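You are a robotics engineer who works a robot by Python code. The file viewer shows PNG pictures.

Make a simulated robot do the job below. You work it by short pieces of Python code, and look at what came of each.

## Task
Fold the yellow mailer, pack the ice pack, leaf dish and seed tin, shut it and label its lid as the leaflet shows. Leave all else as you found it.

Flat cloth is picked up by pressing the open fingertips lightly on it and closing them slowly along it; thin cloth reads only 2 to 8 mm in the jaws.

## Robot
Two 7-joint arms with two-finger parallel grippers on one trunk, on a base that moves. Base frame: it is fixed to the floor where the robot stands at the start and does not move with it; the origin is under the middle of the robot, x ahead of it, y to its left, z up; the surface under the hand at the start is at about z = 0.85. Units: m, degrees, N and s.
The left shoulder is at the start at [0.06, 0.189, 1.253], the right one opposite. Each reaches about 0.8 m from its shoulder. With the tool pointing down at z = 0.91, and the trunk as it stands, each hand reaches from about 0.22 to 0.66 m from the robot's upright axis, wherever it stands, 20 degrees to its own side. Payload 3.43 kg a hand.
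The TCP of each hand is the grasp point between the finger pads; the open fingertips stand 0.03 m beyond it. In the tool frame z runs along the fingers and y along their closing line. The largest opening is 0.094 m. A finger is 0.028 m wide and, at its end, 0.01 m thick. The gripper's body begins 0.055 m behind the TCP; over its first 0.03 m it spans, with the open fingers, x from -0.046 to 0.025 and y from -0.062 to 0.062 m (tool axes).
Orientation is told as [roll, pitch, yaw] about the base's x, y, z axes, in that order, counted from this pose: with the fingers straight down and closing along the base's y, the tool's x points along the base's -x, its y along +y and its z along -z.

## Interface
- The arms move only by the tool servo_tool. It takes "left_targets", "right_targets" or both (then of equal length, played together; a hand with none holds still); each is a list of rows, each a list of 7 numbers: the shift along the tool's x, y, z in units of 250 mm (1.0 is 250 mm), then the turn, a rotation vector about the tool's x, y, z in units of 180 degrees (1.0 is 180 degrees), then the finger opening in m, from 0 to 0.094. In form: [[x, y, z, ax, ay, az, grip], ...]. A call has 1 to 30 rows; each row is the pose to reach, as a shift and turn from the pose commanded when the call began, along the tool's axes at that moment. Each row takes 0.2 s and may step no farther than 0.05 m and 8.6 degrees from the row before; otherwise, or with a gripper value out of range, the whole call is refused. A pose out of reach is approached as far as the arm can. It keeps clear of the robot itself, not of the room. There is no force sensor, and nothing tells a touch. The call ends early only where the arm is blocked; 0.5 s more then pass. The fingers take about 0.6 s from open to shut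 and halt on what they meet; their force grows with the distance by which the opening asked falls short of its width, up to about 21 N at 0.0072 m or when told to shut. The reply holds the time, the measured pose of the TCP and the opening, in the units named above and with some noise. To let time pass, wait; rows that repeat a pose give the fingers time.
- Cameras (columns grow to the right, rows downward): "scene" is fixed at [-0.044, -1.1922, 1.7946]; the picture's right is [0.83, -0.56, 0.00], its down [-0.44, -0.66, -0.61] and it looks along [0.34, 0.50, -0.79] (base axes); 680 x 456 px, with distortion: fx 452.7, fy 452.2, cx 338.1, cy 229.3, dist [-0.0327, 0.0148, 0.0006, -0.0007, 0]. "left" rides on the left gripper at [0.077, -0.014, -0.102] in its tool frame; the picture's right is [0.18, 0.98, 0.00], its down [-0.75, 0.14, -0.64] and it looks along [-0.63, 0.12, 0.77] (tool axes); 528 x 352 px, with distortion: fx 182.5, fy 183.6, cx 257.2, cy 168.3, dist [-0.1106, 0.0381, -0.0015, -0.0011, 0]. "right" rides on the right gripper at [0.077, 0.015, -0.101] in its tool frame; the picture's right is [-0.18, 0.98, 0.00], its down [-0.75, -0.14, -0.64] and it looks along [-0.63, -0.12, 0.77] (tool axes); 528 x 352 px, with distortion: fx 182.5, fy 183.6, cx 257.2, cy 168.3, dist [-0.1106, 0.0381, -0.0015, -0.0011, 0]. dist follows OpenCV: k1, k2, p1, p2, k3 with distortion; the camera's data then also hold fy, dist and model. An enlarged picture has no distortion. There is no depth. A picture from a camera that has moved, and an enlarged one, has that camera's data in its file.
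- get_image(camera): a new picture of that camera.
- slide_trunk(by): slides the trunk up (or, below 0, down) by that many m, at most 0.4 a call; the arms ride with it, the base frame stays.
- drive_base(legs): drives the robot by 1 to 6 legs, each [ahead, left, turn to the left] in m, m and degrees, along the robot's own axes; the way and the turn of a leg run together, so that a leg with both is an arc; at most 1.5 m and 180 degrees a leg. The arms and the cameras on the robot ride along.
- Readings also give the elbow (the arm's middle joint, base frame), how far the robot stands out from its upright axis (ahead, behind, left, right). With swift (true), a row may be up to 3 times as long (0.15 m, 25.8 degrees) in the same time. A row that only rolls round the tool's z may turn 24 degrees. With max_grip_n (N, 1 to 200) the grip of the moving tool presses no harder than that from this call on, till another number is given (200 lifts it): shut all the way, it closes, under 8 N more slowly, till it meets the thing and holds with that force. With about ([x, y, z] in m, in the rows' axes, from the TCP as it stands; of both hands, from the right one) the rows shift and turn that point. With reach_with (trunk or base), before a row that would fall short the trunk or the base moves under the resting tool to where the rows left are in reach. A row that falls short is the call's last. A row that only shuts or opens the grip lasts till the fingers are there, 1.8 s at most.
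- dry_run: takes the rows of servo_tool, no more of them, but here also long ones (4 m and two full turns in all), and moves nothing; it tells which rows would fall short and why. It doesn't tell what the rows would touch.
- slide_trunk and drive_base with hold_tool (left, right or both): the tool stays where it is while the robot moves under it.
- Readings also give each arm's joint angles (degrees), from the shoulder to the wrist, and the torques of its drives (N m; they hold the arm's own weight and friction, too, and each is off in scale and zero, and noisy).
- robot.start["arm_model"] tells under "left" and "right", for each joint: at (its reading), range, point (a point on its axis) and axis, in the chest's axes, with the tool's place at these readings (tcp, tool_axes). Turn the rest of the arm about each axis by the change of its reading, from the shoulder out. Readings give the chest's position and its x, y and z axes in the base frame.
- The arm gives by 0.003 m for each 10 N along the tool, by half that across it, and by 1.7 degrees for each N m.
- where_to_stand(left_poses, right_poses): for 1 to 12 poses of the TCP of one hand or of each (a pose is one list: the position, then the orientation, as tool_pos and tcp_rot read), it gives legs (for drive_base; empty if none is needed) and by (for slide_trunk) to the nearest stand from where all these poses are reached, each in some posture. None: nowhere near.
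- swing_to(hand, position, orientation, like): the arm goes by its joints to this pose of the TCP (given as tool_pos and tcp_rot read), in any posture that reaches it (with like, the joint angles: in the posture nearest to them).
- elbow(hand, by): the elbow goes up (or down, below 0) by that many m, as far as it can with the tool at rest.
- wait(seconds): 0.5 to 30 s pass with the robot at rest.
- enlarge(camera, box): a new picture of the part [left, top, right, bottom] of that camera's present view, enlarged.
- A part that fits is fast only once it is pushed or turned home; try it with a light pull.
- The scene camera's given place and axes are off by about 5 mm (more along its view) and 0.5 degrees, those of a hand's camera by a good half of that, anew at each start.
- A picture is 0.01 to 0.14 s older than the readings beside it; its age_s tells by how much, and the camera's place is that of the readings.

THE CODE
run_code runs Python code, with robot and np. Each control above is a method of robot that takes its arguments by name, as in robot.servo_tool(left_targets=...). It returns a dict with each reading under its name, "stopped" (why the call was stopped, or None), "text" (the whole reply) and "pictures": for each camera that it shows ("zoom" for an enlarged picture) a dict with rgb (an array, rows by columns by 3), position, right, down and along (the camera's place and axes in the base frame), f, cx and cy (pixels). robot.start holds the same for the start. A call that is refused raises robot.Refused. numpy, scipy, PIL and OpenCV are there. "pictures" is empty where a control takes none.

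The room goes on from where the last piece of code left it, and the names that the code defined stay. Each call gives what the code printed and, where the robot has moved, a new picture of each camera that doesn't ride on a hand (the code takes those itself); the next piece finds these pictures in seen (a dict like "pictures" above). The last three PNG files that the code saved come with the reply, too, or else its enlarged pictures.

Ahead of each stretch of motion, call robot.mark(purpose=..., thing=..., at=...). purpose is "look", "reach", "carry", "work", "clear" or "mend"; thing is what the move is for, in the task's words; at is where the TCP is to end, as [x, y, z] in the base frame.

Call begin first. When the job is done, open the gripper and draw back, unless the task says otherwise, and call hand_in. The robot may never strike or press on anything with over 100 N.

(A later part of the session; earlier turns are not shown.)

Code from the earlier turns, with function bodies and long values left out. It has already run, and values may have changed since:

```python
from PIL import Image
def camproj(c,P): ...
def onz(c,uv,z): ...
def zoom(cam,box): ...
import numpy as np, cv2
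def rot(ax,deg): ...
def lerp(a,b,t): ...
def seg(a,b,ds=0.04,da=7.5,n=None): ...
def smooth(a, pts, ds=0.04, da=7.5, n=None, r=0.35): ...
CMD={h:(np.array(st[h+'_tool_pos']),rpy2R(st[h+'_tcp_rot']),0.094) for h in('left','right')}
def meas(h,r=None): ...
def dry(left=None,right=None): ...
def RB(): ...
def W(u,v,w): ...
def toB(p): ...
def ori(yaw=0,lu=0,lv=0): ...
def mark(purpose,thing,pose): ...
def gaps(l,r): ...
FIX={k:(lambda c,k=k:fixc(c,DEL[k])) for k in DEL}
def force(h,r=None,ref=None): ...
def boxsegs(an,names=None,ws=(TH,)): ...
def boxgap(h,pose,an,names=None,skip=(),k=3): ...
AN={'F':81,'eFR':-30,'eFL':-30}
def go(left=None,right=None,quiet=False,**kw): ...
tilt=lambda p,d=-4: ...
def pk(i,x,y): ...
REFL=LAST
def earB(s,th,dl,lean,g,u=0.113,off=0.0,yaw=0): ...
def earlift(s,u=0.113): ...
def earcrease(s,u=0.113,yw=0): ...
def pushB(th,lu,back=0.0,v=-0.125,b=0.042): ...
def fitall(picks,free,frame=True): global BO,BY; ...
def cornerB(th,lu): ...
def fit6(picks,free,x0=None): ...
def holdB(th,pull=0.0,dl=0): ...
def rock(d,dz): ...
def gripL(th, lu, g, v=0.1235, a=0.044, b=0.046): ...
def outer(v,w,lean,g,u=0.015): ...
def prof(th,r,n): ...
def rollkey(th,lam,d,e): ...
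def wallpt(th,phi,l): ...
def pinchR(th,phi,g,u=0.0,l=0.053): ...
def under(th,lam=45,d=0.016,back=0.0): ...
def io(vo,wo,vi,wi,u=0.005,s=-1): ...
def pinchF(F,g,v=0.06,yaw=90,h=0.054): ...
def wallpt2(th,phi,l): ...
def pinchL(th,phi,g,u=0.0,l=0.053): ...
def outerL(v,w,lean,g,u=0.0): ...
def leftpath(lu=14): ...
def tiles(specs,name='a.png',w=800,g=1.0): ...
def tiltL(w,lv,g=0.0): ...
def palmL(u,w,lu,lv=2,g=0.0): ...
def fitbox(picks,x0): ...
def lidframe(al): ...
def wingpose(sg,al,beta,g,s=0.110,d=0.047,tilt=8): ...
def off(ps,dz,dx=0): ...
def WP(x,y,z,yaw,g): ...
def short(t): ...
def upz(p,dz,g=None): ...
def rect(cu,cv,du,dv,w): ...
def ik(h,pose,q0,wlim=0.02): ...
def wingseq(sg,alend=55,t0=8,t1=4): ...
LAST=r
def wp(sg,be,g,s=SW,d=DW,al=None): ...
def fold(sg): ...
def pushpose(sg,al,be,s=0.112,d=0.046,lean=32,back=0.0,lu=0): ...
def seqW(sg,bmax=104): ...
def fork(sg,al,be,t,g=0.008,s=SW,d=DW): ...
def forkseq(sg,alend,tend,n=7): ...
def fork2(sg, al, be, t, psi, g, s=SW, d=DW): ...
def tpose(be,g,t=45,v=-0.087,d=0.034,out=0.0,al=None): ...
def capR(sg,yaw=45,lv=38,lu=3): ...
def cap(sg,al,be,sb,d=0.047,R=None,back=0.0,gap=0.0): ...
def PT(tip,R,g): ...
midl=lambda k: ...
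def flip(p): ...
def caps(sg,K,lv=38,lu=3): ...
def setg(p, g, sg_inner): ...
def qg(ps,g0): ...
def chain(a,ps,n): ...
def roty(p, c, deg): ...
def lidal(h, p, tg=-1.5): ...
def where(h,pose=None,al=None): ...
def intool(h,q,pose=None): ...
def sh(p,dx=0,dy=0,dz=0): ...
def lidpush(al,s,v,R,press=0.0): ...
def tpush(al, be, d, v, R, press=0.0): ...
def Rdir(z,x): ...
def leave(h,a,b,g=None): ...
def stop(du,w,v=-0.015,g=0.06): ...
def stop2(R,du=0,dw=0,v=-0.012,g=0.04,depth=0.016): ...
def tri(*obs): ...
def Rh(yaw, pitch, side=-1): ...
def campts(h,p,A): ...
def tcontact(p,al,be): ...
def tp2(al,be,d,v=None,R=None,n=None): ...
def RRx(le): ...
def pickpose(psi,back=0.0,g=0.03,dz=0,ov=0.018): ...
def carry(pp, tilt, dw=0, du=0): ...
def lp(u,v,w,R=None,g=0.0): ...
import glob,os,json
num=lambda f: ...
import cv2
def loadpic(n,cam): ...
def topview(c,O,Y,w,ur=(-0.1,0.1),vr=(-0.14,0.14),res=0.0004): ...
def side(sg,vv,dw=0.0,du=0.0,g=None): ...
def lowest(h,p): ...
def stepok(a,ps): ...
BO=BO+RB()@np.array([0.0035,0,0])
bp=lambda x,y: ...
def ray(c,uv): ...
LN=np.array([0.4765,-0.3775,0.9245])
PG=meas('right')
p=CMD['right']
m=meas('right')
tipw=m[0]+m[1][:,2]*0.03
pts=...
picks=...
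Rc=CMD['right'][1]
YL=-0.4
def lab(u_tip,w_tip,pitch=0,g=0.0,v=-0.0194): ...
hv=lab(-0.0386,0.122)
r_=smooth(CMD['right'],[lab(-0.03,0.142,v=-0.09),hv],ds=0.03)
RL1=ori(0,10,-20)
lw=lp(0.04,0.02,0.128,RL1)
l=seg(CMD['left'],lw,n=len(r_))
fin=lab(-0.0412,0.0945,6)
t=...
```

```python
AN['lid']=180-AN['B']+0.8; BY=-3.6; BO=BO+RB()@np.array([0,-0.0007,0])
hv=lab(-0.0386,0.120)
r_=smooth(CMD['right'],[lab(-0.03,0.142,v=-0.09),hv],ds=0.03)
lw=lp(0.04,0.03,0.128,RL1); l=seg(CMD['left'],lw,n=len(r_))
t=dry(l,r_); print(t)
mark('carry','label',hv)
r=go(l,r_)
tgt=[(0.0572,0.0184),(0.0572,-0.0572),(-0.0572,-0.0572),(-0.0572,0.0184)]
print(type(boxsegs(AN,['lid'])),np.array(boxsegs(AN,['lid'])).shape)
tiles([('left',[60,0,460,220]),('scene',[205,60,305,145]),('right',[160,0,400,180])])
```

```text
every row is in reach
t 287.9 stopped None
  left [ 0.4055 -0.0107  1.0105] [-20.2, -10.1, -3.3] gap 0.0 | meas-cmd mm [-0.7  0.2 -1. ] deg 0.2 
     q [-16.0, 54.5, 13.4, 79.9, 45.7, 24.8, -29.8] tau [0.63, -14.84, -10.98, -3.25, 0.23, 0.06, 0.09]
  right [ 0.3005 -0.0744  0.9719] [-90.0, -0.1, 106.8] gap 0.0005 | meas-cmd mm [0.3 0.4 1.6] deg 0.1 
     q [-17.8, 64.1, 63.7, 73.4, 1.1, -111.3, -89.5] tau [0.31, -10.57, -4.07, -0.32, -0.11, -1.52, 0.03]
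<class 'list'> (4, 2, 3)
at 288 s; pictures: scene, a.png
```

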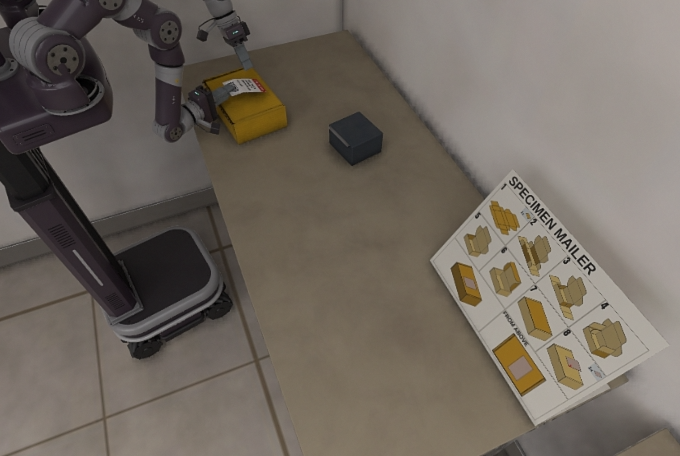

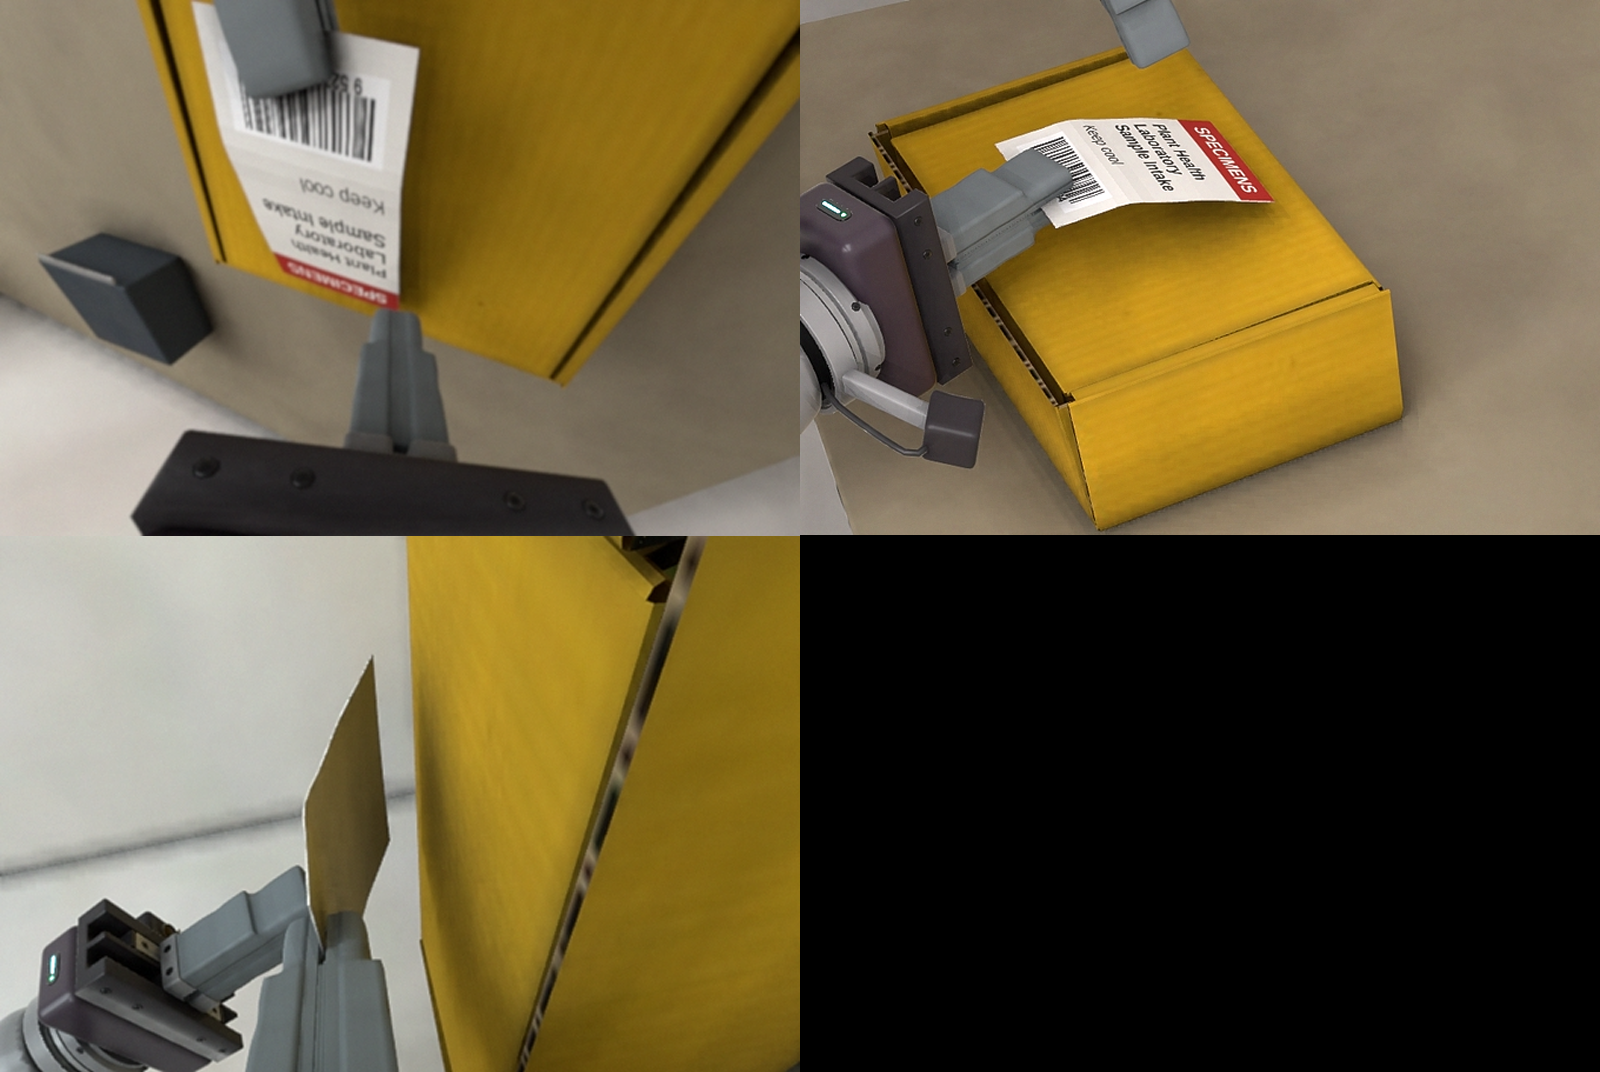

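```python
for k,o in {'fr':[pk(0,281,281),pk(1,1274,203),pk(2,373,655)],'fl':[pk(0,398,313),pk(1,1210,122),pk(2,390,840)],'nl':[pk(0,419,48),pk(1,995,144)],'oRb':[pk(0,216,263),pk(1,1390,290)]}.items():
    x,e=tri(*o); print(k,toB(x).round(4),e, 'scene+left',toB(tri(*o[:2])[0]).round(4))
zz=BO[2]+0.079
print('scene on top plane',[toB(onz(*pk(1,*a),zz).ravel()).round(4) for a in((1390,290),(1069,406),(872,131))])
print('left on top plane',[toB(onz(*pk(0,*a),zz).ravel()).round(4) for a in((216,263),(563,387),(790,70),(142,0))])
print('scene nl/nr at hand height',[toB(onz(*pk(1,*a),BO[2]+0.1205).ravel()).round(4) for a in((995,144),(1055,227))])
```

```text
fr [ 0.0596 -0.0555  0.095 ] [np.float64(3.8), np.float64(3.0), np.float64(1.3)] scene+left [ 0.0597 -0.0563  0.0958]
fl [0.0576 0.0198 0.0943] [np.float64(0.5), np.float64(0.7), np.float64(0.2)] scene+left [0.0577 0.0198 0.094 ]
nl [-0.0518  0.0195  0.1192] [np.float64(0.3), np.float64(0.3)] scene+left [-0.0518  0.0195  0.1192]
oRb [ 0.0836 -0.1264  0.0783] [np.float64(0.2), np.float64(0.2)] scene+left [ 0.0836 -0.1264  0.0783]
scene on top plane [array([ 0.0835, -0.1271,  0.079 ]), array([-0.0822, -0.1286,  0.079 ]), array([-0.0871,  0.1195,  0.079 ])]
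left on top plane [array([ 0.0827, -0.1255,  0.079 ]), array([0.0815, 0.1263, 0.079 ]), array([-0.0612,  0.1199,  0.079 ]), array([-0.0448, -0.1229,  0.079 ])]
scene nl/nr at hand height [array([-0.052 ,  0.0176,  0.1205]), array([-0.0516, -0.0571,  0.1205])]
at 288 s; pictures: none, as the robot has not moved
```

```python
VV=-0.0203
r_=[lab(-0.0386,0.111,0,v=VV),lab(-0.0388,0.105,1,v=VV),lab(-0.040,0.099,4,v=VV),lab(-0.0415,0.0935,7,v=VV)]
l=smooth(CMD['left'],[lp(0.05,-0.005,0.118,RL1),lp(0.054,-0.028,0.098,RL1)],n=4)
t=dry(l,r_); print(t,boxgap('right',r_[-1],AN,['lid','F'],k=2))
mark('carry','label',r_[-1])
r=go(l,r_)
tiles([('left',[60,0,460,220]),('scene',[205,60,305,145]),('right',[160,0,400,180])])
```

```text
every row is in reach [(3.6, 'lid', 'f+b'), (6.2, 'F', 'f+b')]
t 289.9 stopped None
  left [ 0.4177 -0.0715  0.9822] [-20.1, -10.1, -3.3] gap 0.0 | meas-cmd mm [ 1.1 -1.8  0.7] deg 0.2 
     q [-22.3, 65.1, 8.9, 70.2, 39.9, 25.0, -17.7] tau [0.2, -16.52, -11.25, -3.44, 0.29, -0.07, 0.08]
  right [ 0.298  -0.0764  0.9484] [-83.5, -2.6, 106.6] gap 0.0005 | meas-cmd mm [ 0.5 -0.9  1.2] deg 0.2 
     q [-17.4, 63.7, 65.6, 71.5, 0.5, -104.3, -87.3] tau [-0.03, -10.71, -4.06, -0.33, -0.06, -1.47, 0.05]
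at 290 s; pictures: scene, a.png
```

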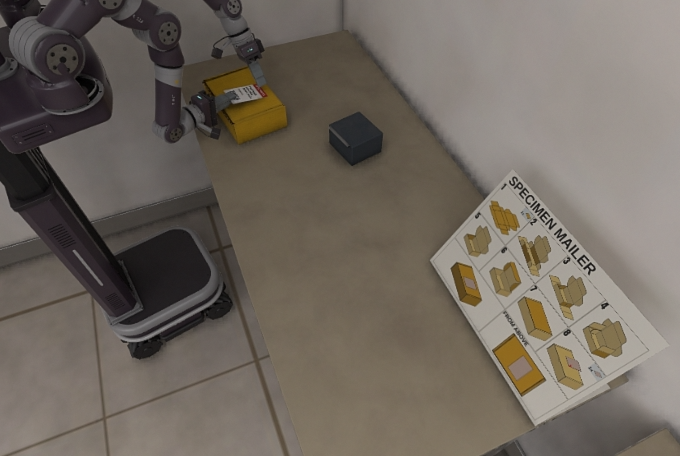

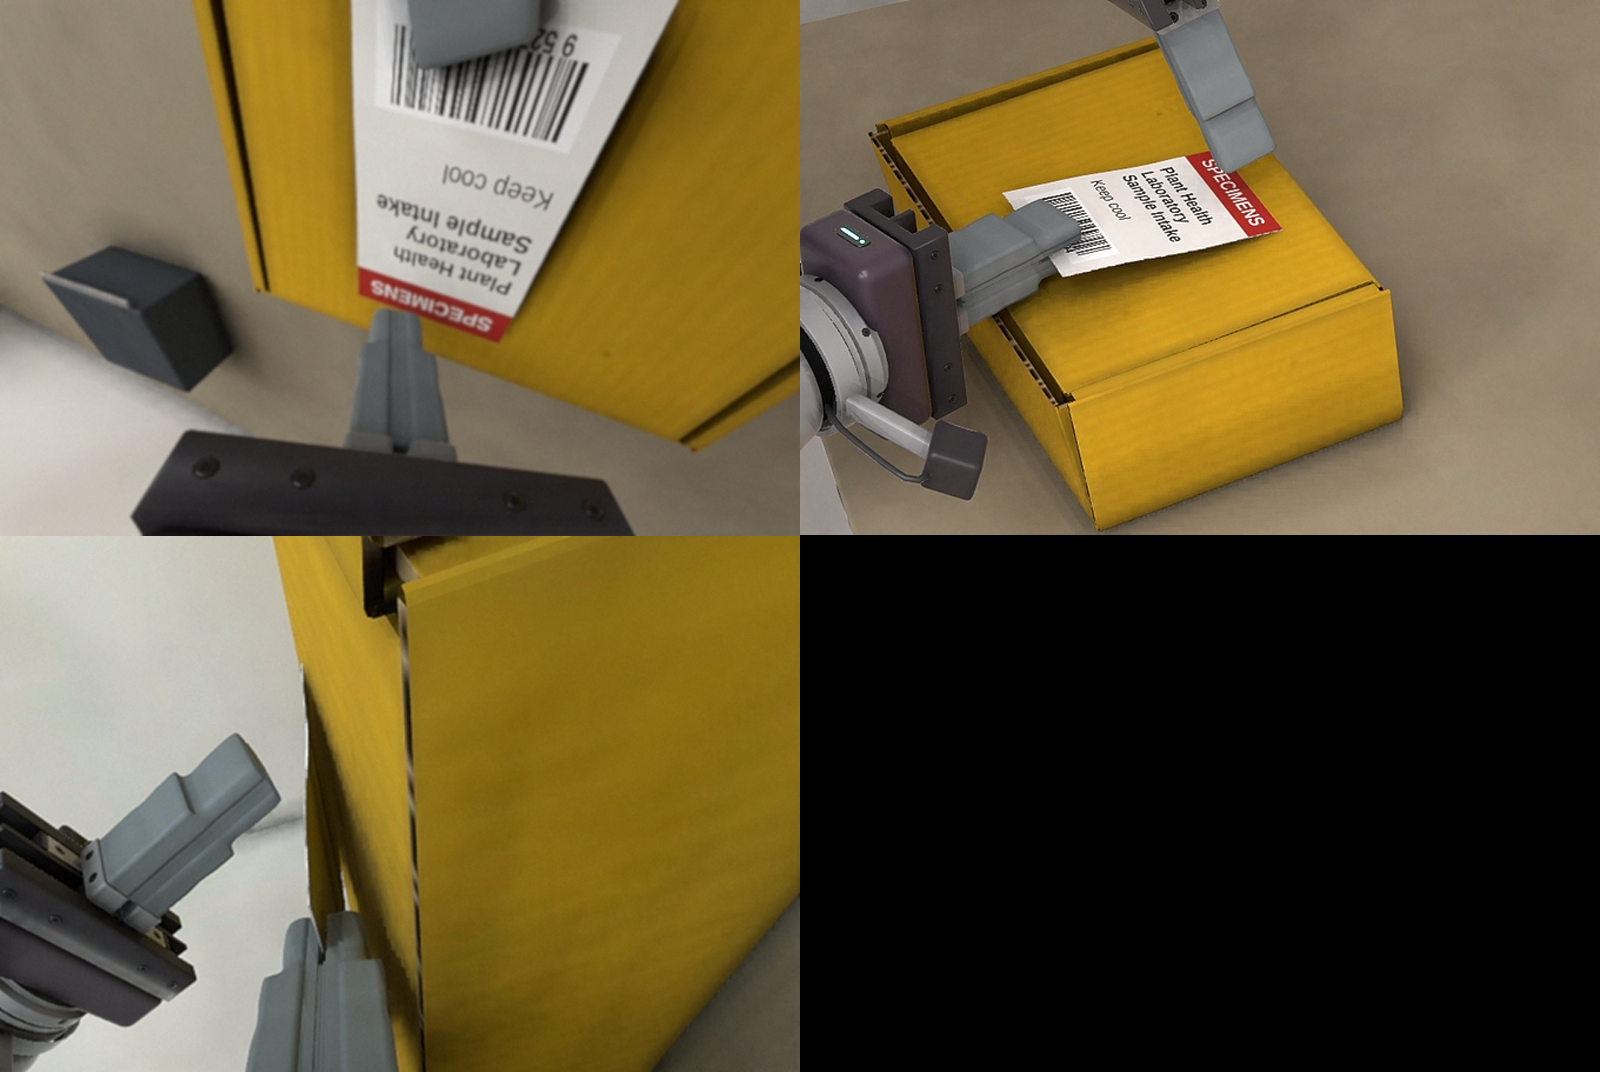

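```python
zz=BO[2]+0.0795
print('fr',toB(tri(pk(0,359,295),pk(1,1282,231))[0]).round(4),'fl',toB(onz(*pk(0,501,342),zz).ravel()).round(4),'fr left only',toB(onz(*pk(0,359,295),zz).ravel()).round(4))
print('box back corners (left cam)',[toB(onz(*pk(0,*a),zz).ravel()).round(4) for a in((256,291),(695,452))])
print('near (scene)',[toB(onz(*pk(1,*a),BO[2]+0.0965).ravel()).round(4) for a in((1002,192),(1062,277))])
```

```text
fr [ 0.0589 -0.0579  0.0781] fl [0.0568 0.0186 0.0795] fr left only [ 0.0583 -0.0573  0.0795]
box back corners (left cam) [array([ 0.0809, -0.1248,  0.0795]), array([0.0809, 0.126 , 0.0795])]
near (scene) [array([-0.0549,  0.0142,  0.0965]), array([-0.0548, -0.0617,  0.0965])]
at 290 s; pictures: none, as the robot has not moved
```

```python
surf=lambda u:0.0797-(0.079-u)*0.014
RL2=ori(0,1.5,-18)
l=[lp(0.047,-0.028,0.090,lerp((np.zeros(3),RL1,0),(np.zeros(3),RL2,0),0.6)[1]),lp(0.043,-0.028,0.083,RL2),lp(0.043,-0.028,surf(0.04)-0.001,RL2),lp(0.043,-0.028,surf(0.04)-0.004,RL2)]
p=CMD['right']; z=p[1][:,2]
o1=(p[0]+np.array([0,0,0.0025]),p[1],0.008); o2=(o1[0]-z*0.012,p[1],0.008); o3=(o1[0]-z*0.03,p[1],0.008)
Rr=Rh(25,22); rest=(W(-0.075,-0.235,0.16)-Rr[:,2]*0.03,Rr,0.04)
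o4=lerp(o3,rest,0.25); o4=(o3[0]-RB()[:,1]*0.045-RB()[:,0]*0.006+np.array([0,0,0.022]),o4[1],0.015)
r_=[o1,o2,o3]+smooth(o3,[o4,rest],ds=0.04)
t1=dry(l); t2=dry(l+[l[-1]]*len(r_),[p]*len(l)+r_); print(t1,t2,[boxgap('right',a,AN,['lid','F','sR','oR'],k=1)[0][0] for a in r_],gaps([l[-1]],[p]))
if t1.startswith('every') and t2.startswith('every'):
    mark('work','label',l[-1])
    r=go(l,quiet=True); print(r['stopped'],force('left',ref=REFL))
    if not r['stopped']:
        mark('clear','label',rest)
        r=go(None,r_)
    tiles([('left',[60,0,460,220]),('scene',[205,60,305,145])])
```

```text
every row is in reach every row is in reach [2.4, 3.9, 6.0, 13.1, 24.4, 27.8, 38.2, 64.4, 97.6, 115.1] (np.float64(0.0638), 'f-b', 0)
None [-2.9  0.5  9.7]
t 294.3 stopped None
  left [ 0.4108 -0.0716  0.9602] [-17.8, -1.5, -3.5] gap 0.0 | meas-cmd mm [ 1.1 -1.4  2.9] deg 0.2 
     q [-22.3, 71.9, 7.5, 59.6, 27.8, 37.0, -3.2] tau [0.4, -13.29, -8.84, -2.66, 0.23, -0.38, 0.06]
  right [ 0.2549 -0.2907  1.0218] [-67.9, -0.2, 115.1] gap 0.0398 | meas-cmd mm [ 1.  -0.3  0.3] deg 0.2 
     q [50.0, 31.8, 66.2, 89.0, -72.6, -69.9, -97.1] tau [-0.15, -10.52, -6.36, -0.42, -0.19, -1.45, 0.02]
at 294 s; pictures: scene, a.png
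```

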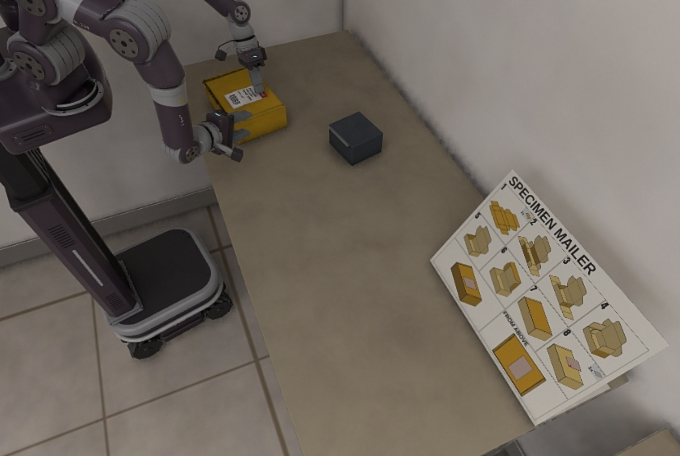

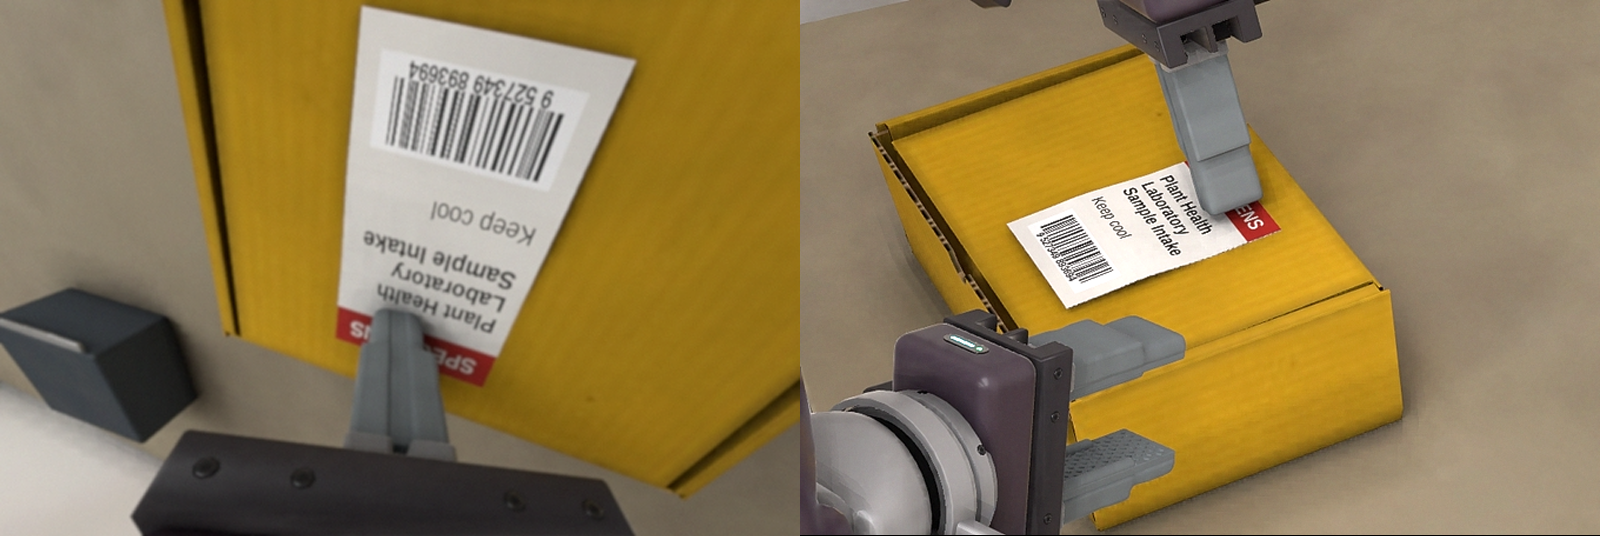

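```python
RL0=ori(0,1.0,0); G_=0.034
mixR=lambda f: lerp((np.zeros(3),RL2,0),(np.zeros(3),RL0,0),f)[1]
V0_=-0.0185
l=[lp(0.041,-0.027,0.086,mixR(0.1)),lp(0.030,-0.023,0.093,mixR(0.45),0.015),lp(0.019,-0.02,0.092,mixR(0.8),0.03),lp(0.014,V0_,0.086,RL0,G_)]
US=[0.014,-0.0145,-0.043]
for i,u in enumerate(US):
    if i: l+=[lp(US[i-1]-0.001,V0_,surf(u)+0.006,RL0,G_),lp(u+0.008,V0_,surf(u)+0.011,RL0,G_),lp(u,V0_,surf(u)+0.006,RL0,G_)]
    l+=[lp(u,V0_,surf(u)-0.0015,RL0,G_),lp(u,V0_,surf(u)-0.005,RL0,G_),lp(u,V0_,surf(u)-0.005,RL0,G_)]
t=dry(l); print(len(l),t,stepok(CMD['left'],l))
if t.startswith('every'):
    mark('work','label',l[-1])
    r=go(l); print(force('left',ref=REFL)); m=meas('left'); print(toB(m[0]+m[1][:,2]*0.03))
    tiles([('left',[60,0,460,220]),('scene',[205,60,305,145])])
```

```text
19 every row is in reach (np.float64(0.02), np.float64(6.3))
t 298.3 stopped None
  left [ 0.3247 -0.0663  0.9571] [0.1, -1.2, -3.4] gap 0.0339 | meas-cmd mm [ 0.6 -1.7  3.6] deg 0.3 
     q [-33.0, 61.0, 13.3, 75.8, -1.3, 28.8, 30.6] tau [0.19, -11.06, -7.66, -1.76, 0.18, 0.04, 0.1]
  right [ 0.2542 -0.2915  1.0209] [-67.9, -0.2, 115.1] gap 0.0398 | meas-cmd mm [ 0.3 -1.1 -0.6] deg 0.2 
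     q [50.0, 31.8, 66.3, 89.0, -72.5, -70.0, -97.2] tau [-0.36, -9.14, -6.86, -1.09, -0.17, -1.35, 0.11]
[-0.6  1.1  9.6]
[-0.0421911  -0.02010977  0.07680663]
at 298 s; pictures: scene, a.png
```

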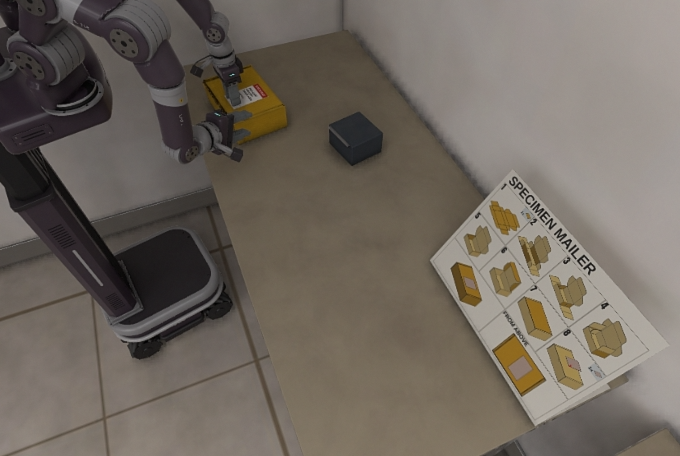

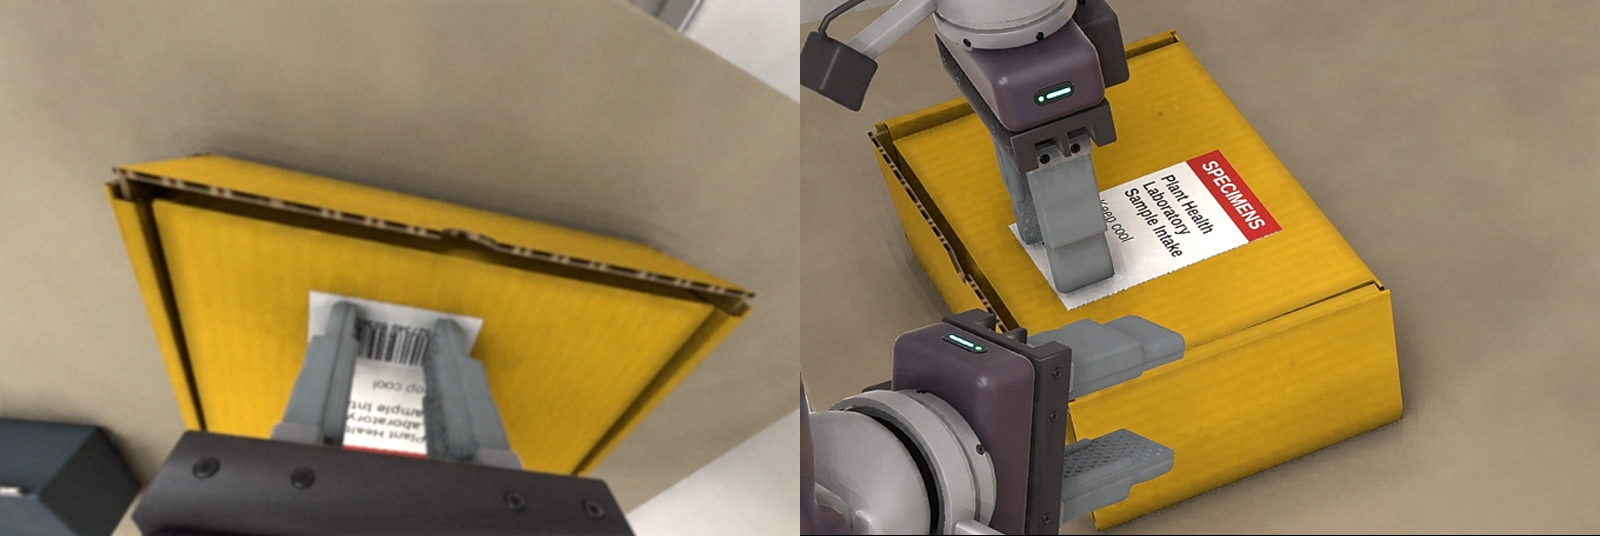

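```python
fin=lp(0.005,0.055,0.235,ori(0,4,-14),0.07)
l=[lp(US[-1],V0_,0.088,RL0,G_)]; l+=smooth(l[0],[lp(-0.035,-0.005,0.13,RL0,0.05),fin],ds=0.04)
t=dry(l); print(t)
mark('clear','yellow mailer',fin)
r=go(l)
tiles([('left',[100,0,420,190]),('scene',[198,60,298,145]),('right',[200,20,440,230]),('scene',[215,72,280,122])])
```

```text
every row is in reach
t 300.8 stopped None
  left [0.376  0.0108 1.1244] [-13.9, -4.1, -3.5] gap 0.0702 | meas-cmd mm [ 0.4 -2.3 -1.6] deg 0.2 
     q [-16.1, 37.5, 11.7, 87.4, 21.1, 38.2, -4.0] tau [0.72, -13.87, -10.58, -3.53, 0.27, -0.11, 0.09]
  right [ 0.2549 -0.2908  1.0204] [-67.8, -0.2, 115.1] gap 0.0398 | meas-cmd mm [ 1.  -0.4 -1.1] deg 0.3 
     q [50.1, 31.8, 66.3, 89.0, -72.6, -70.0, -97.1] tau [0.23, -9.79, -6.38, -0.83, -0.22, -1.45, 0.06]
at 301 s; pictures: scene, a.png
```

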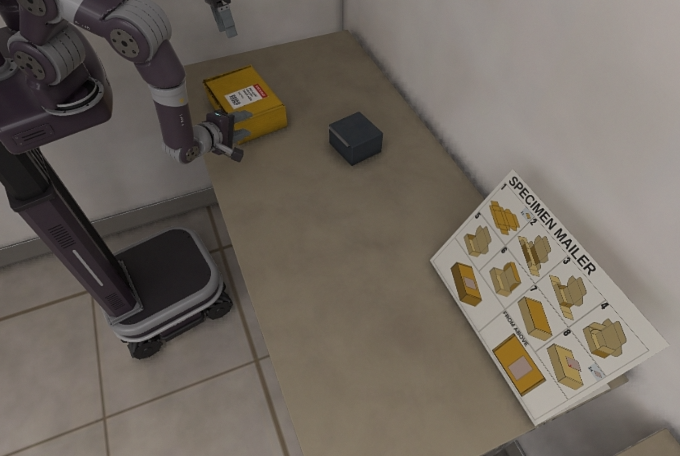

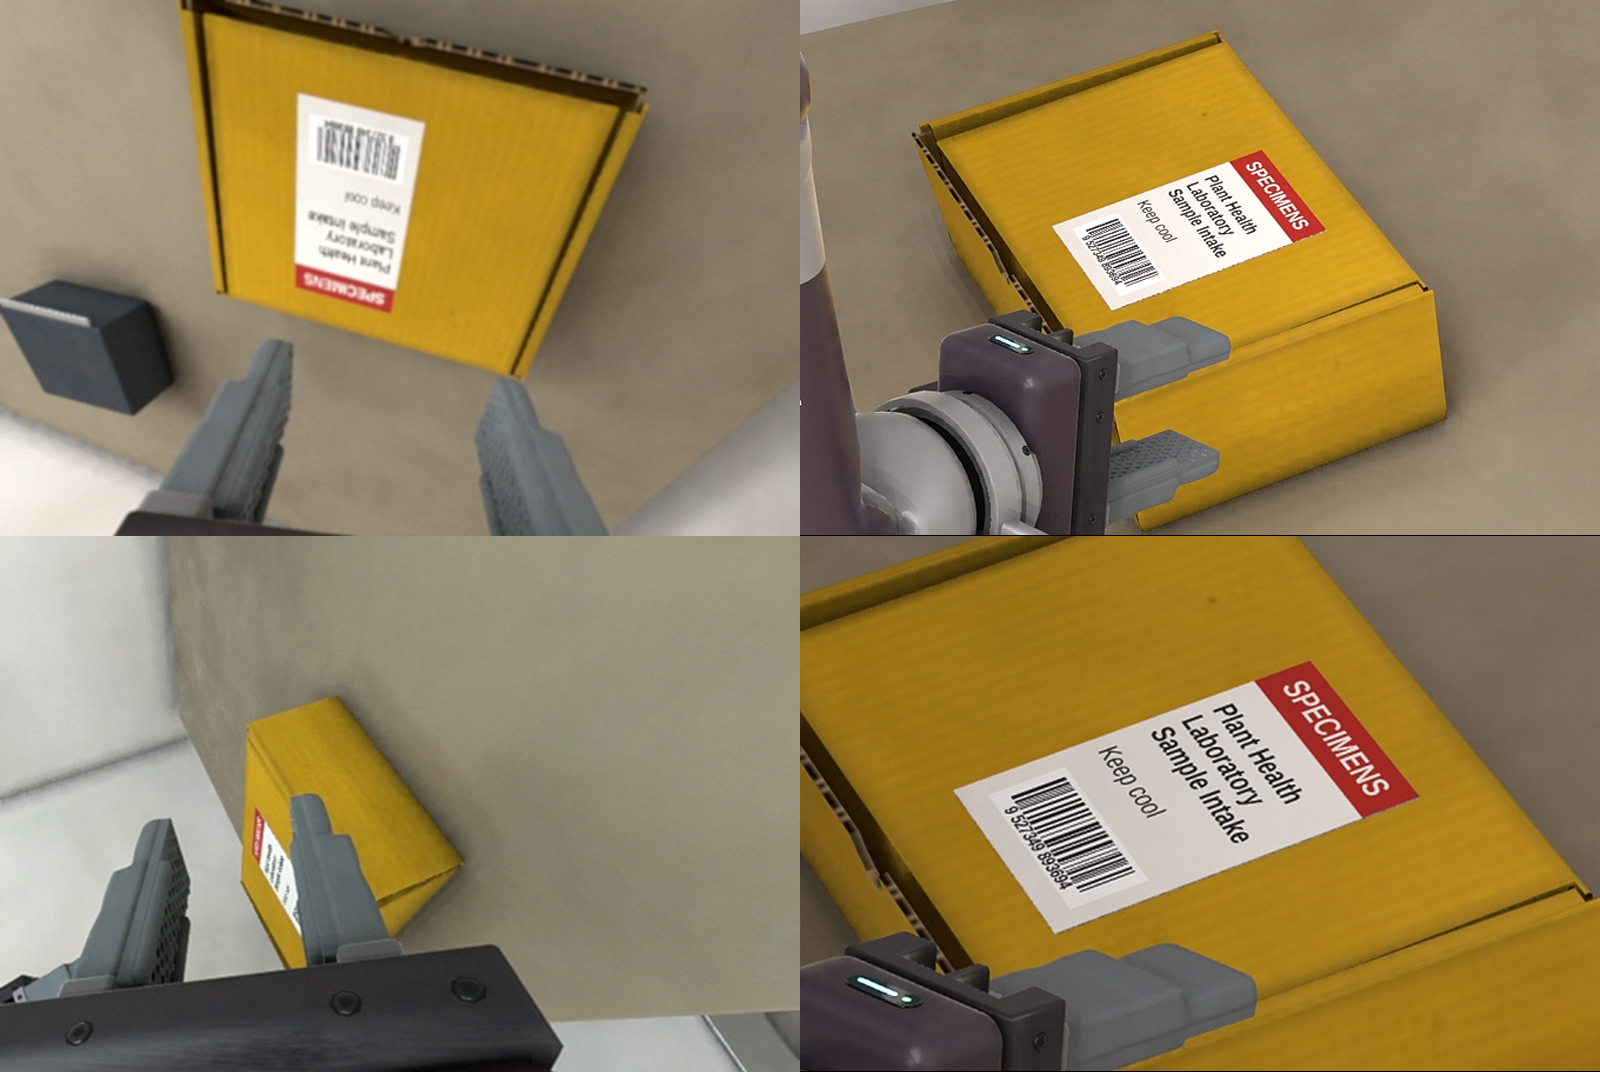

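```python
z0=zoom('scene',[198,60,298,145])['rgb'].astype(float)
r=robot.wait(seconds=8); LAST.update(r)
z1=zoom('scene',[198,60,298,145])['rgb'].astype(float)
c=FIX['left'](zoom('left',[120,0,400,170]))
tv=topview(c,BO,BY,0.0785,ur=(-0.11,0.11),vr=(-0.15,0.15),res=0.000375)
def tvclean(c,w,ur=(-0.11,0.11),vr=(-0.15,0.15),res=0.000375):
    us=np.arange(ur[1],ur[0],-res); vs=np.arange(vr[1],vr[0],-res); U,Vv=np.meshgrid(us,vs,indexing='ij')
    uv=np.array(camproj(c,BO+np.c_[U.ravel(),Vv.ravel(),np.full(U.size,w)]@RB().T)).reshape(-1,2)
    im=np.clip(cv2.remap(c['rgb'],uv[:,0].reshape(U.shape).astype('f4'),uv[:,1].reshape(U.shape).astype('f4'),cv2.INTER_CUBIC)*1.4,0,255).astype('u1').copy()
    P_=np.array([[(vr[1]-v)/res,(ur[1]-u)/res] for u,v in tgt],np.int32); cv2.polylines(im,[P_],True,(0,0,255),1)
    P_=np.array([[(vr[1]-v)/res,(ur[1]-u)/res] for u,v in((.0835,.126),(.0835,-.126),(-.0835,-.126),(-.0835,.126))],np.int32); cv2.polylines(im,[P_],True,(255,0,0),1)
    return im
tv=tvclean(c,0.0785)
d=np.clip(np.abs(z1-z0*z1.mean()/z0.mean())*4,0,255).astype('u1')
a=cv2.resize(np.clip(z1*1.4,0,255).astype('u1'),(800,535)); b=cv2.resize(d,(800,535))
H_=max(tv.shape[0],535); Image.fromarray(np.vstack([np.hstack([a,b]),np.pad(tv,((0,0),(0,1600-tv.shape[1]),(0,0)))])).save('a.png')
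f0=sorted(glob.glob('pics/*_scene.png'),key=num)[0]; print(f0)
s0=np.array(Image.open(f0).convert('RGB')); s1=robot.get_image(camera='scene')['pictures']['scene']['rgb']
Image.fromarray(np.hstack([s0,s1])).save('b.png')
```

```text
pics/000_scene.png
at 309 s; pictures: scene, a.png, b.png
```

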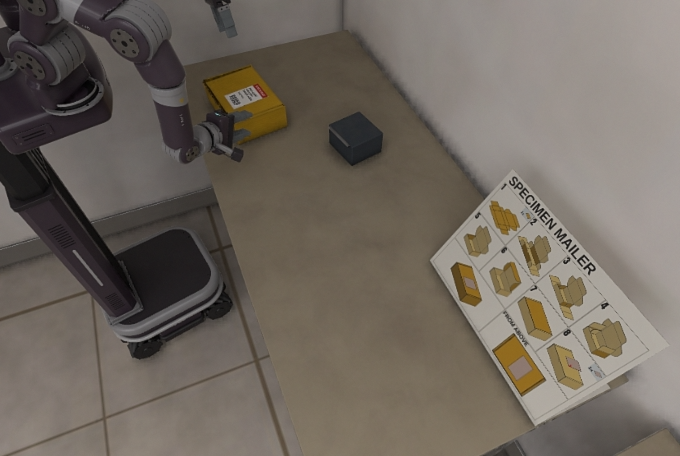

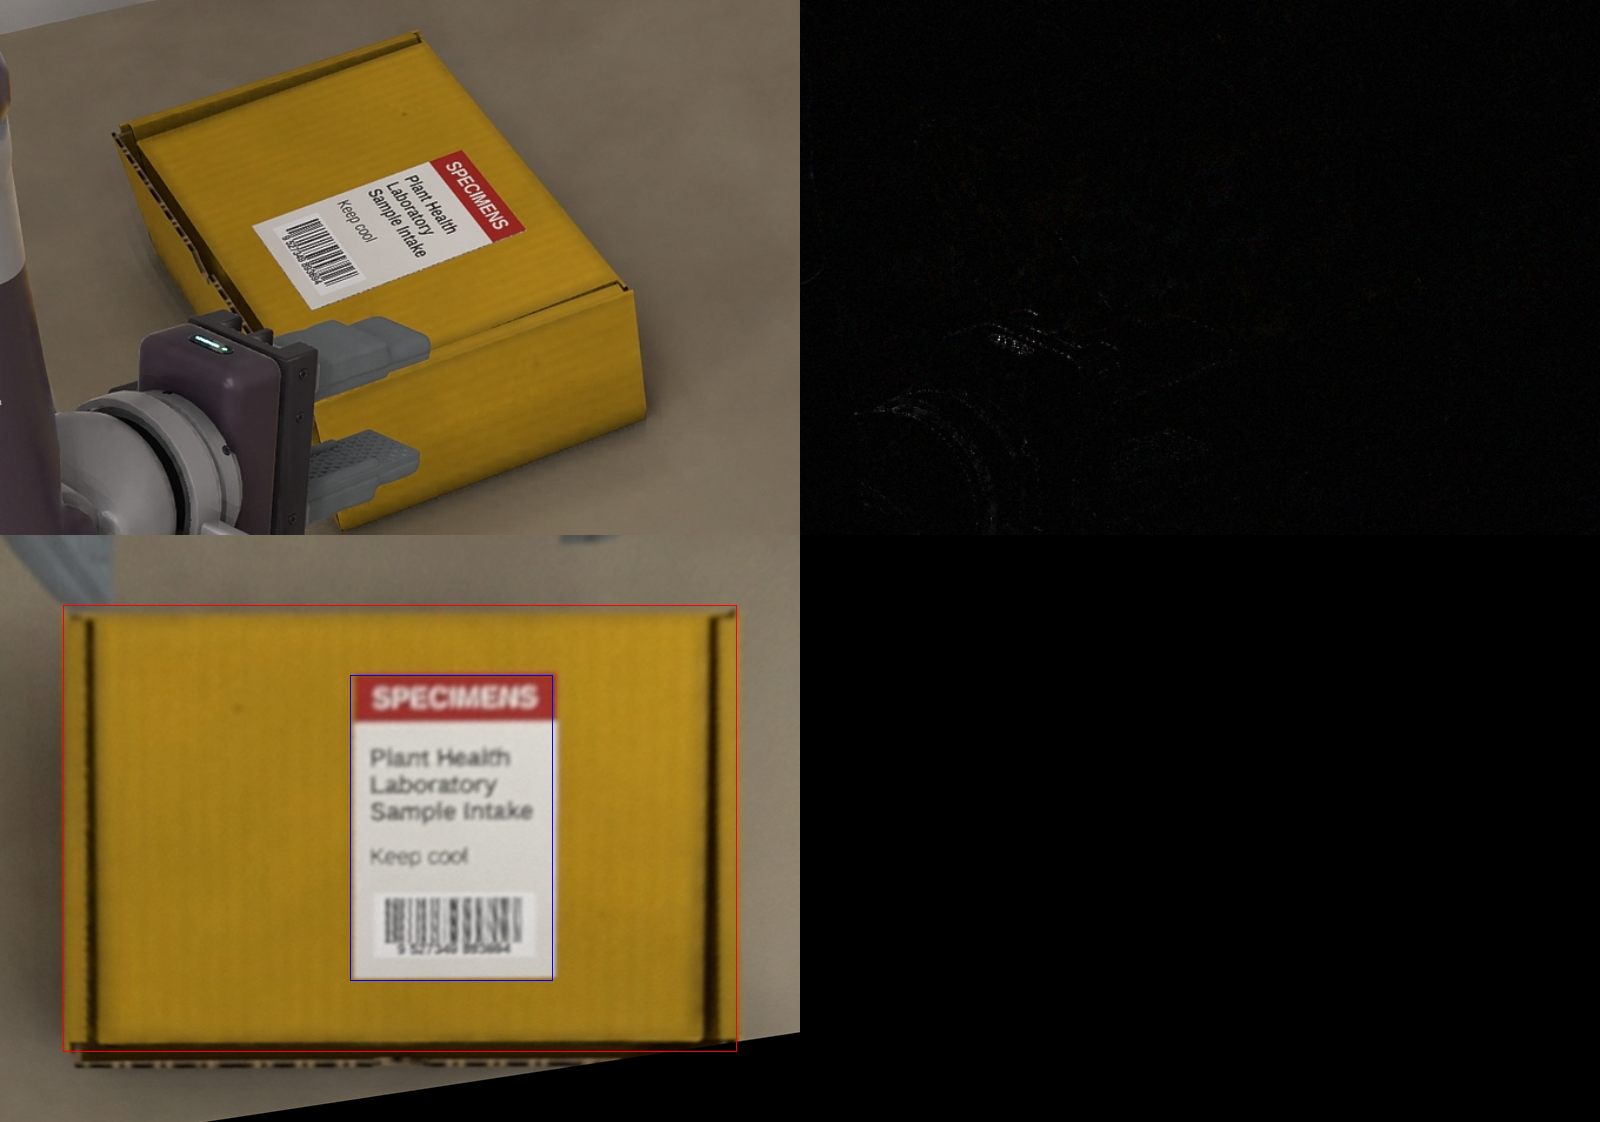

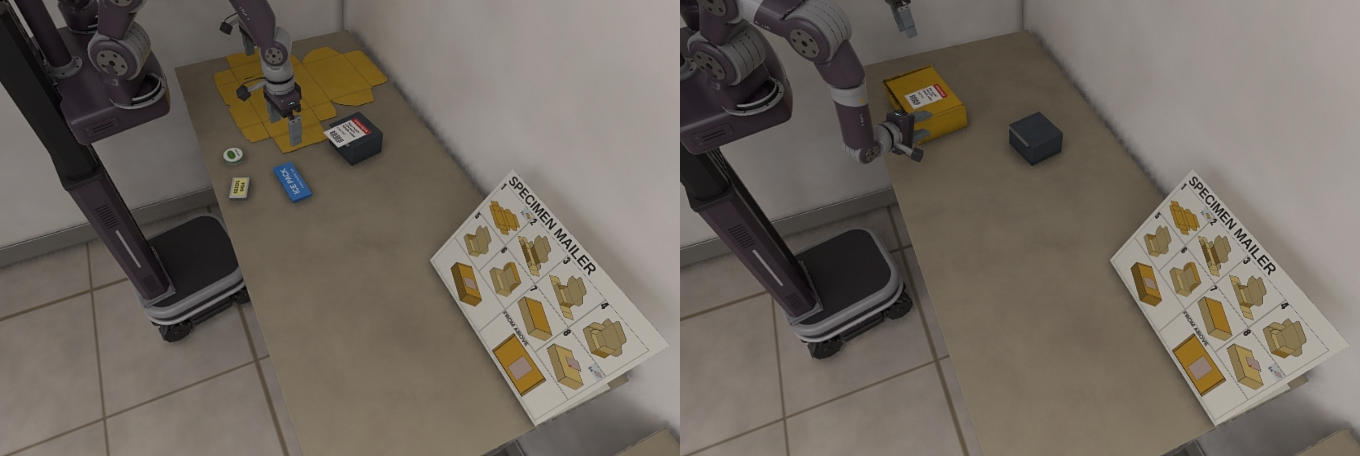

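Request:
hand_in()

```text
Handed in.
```

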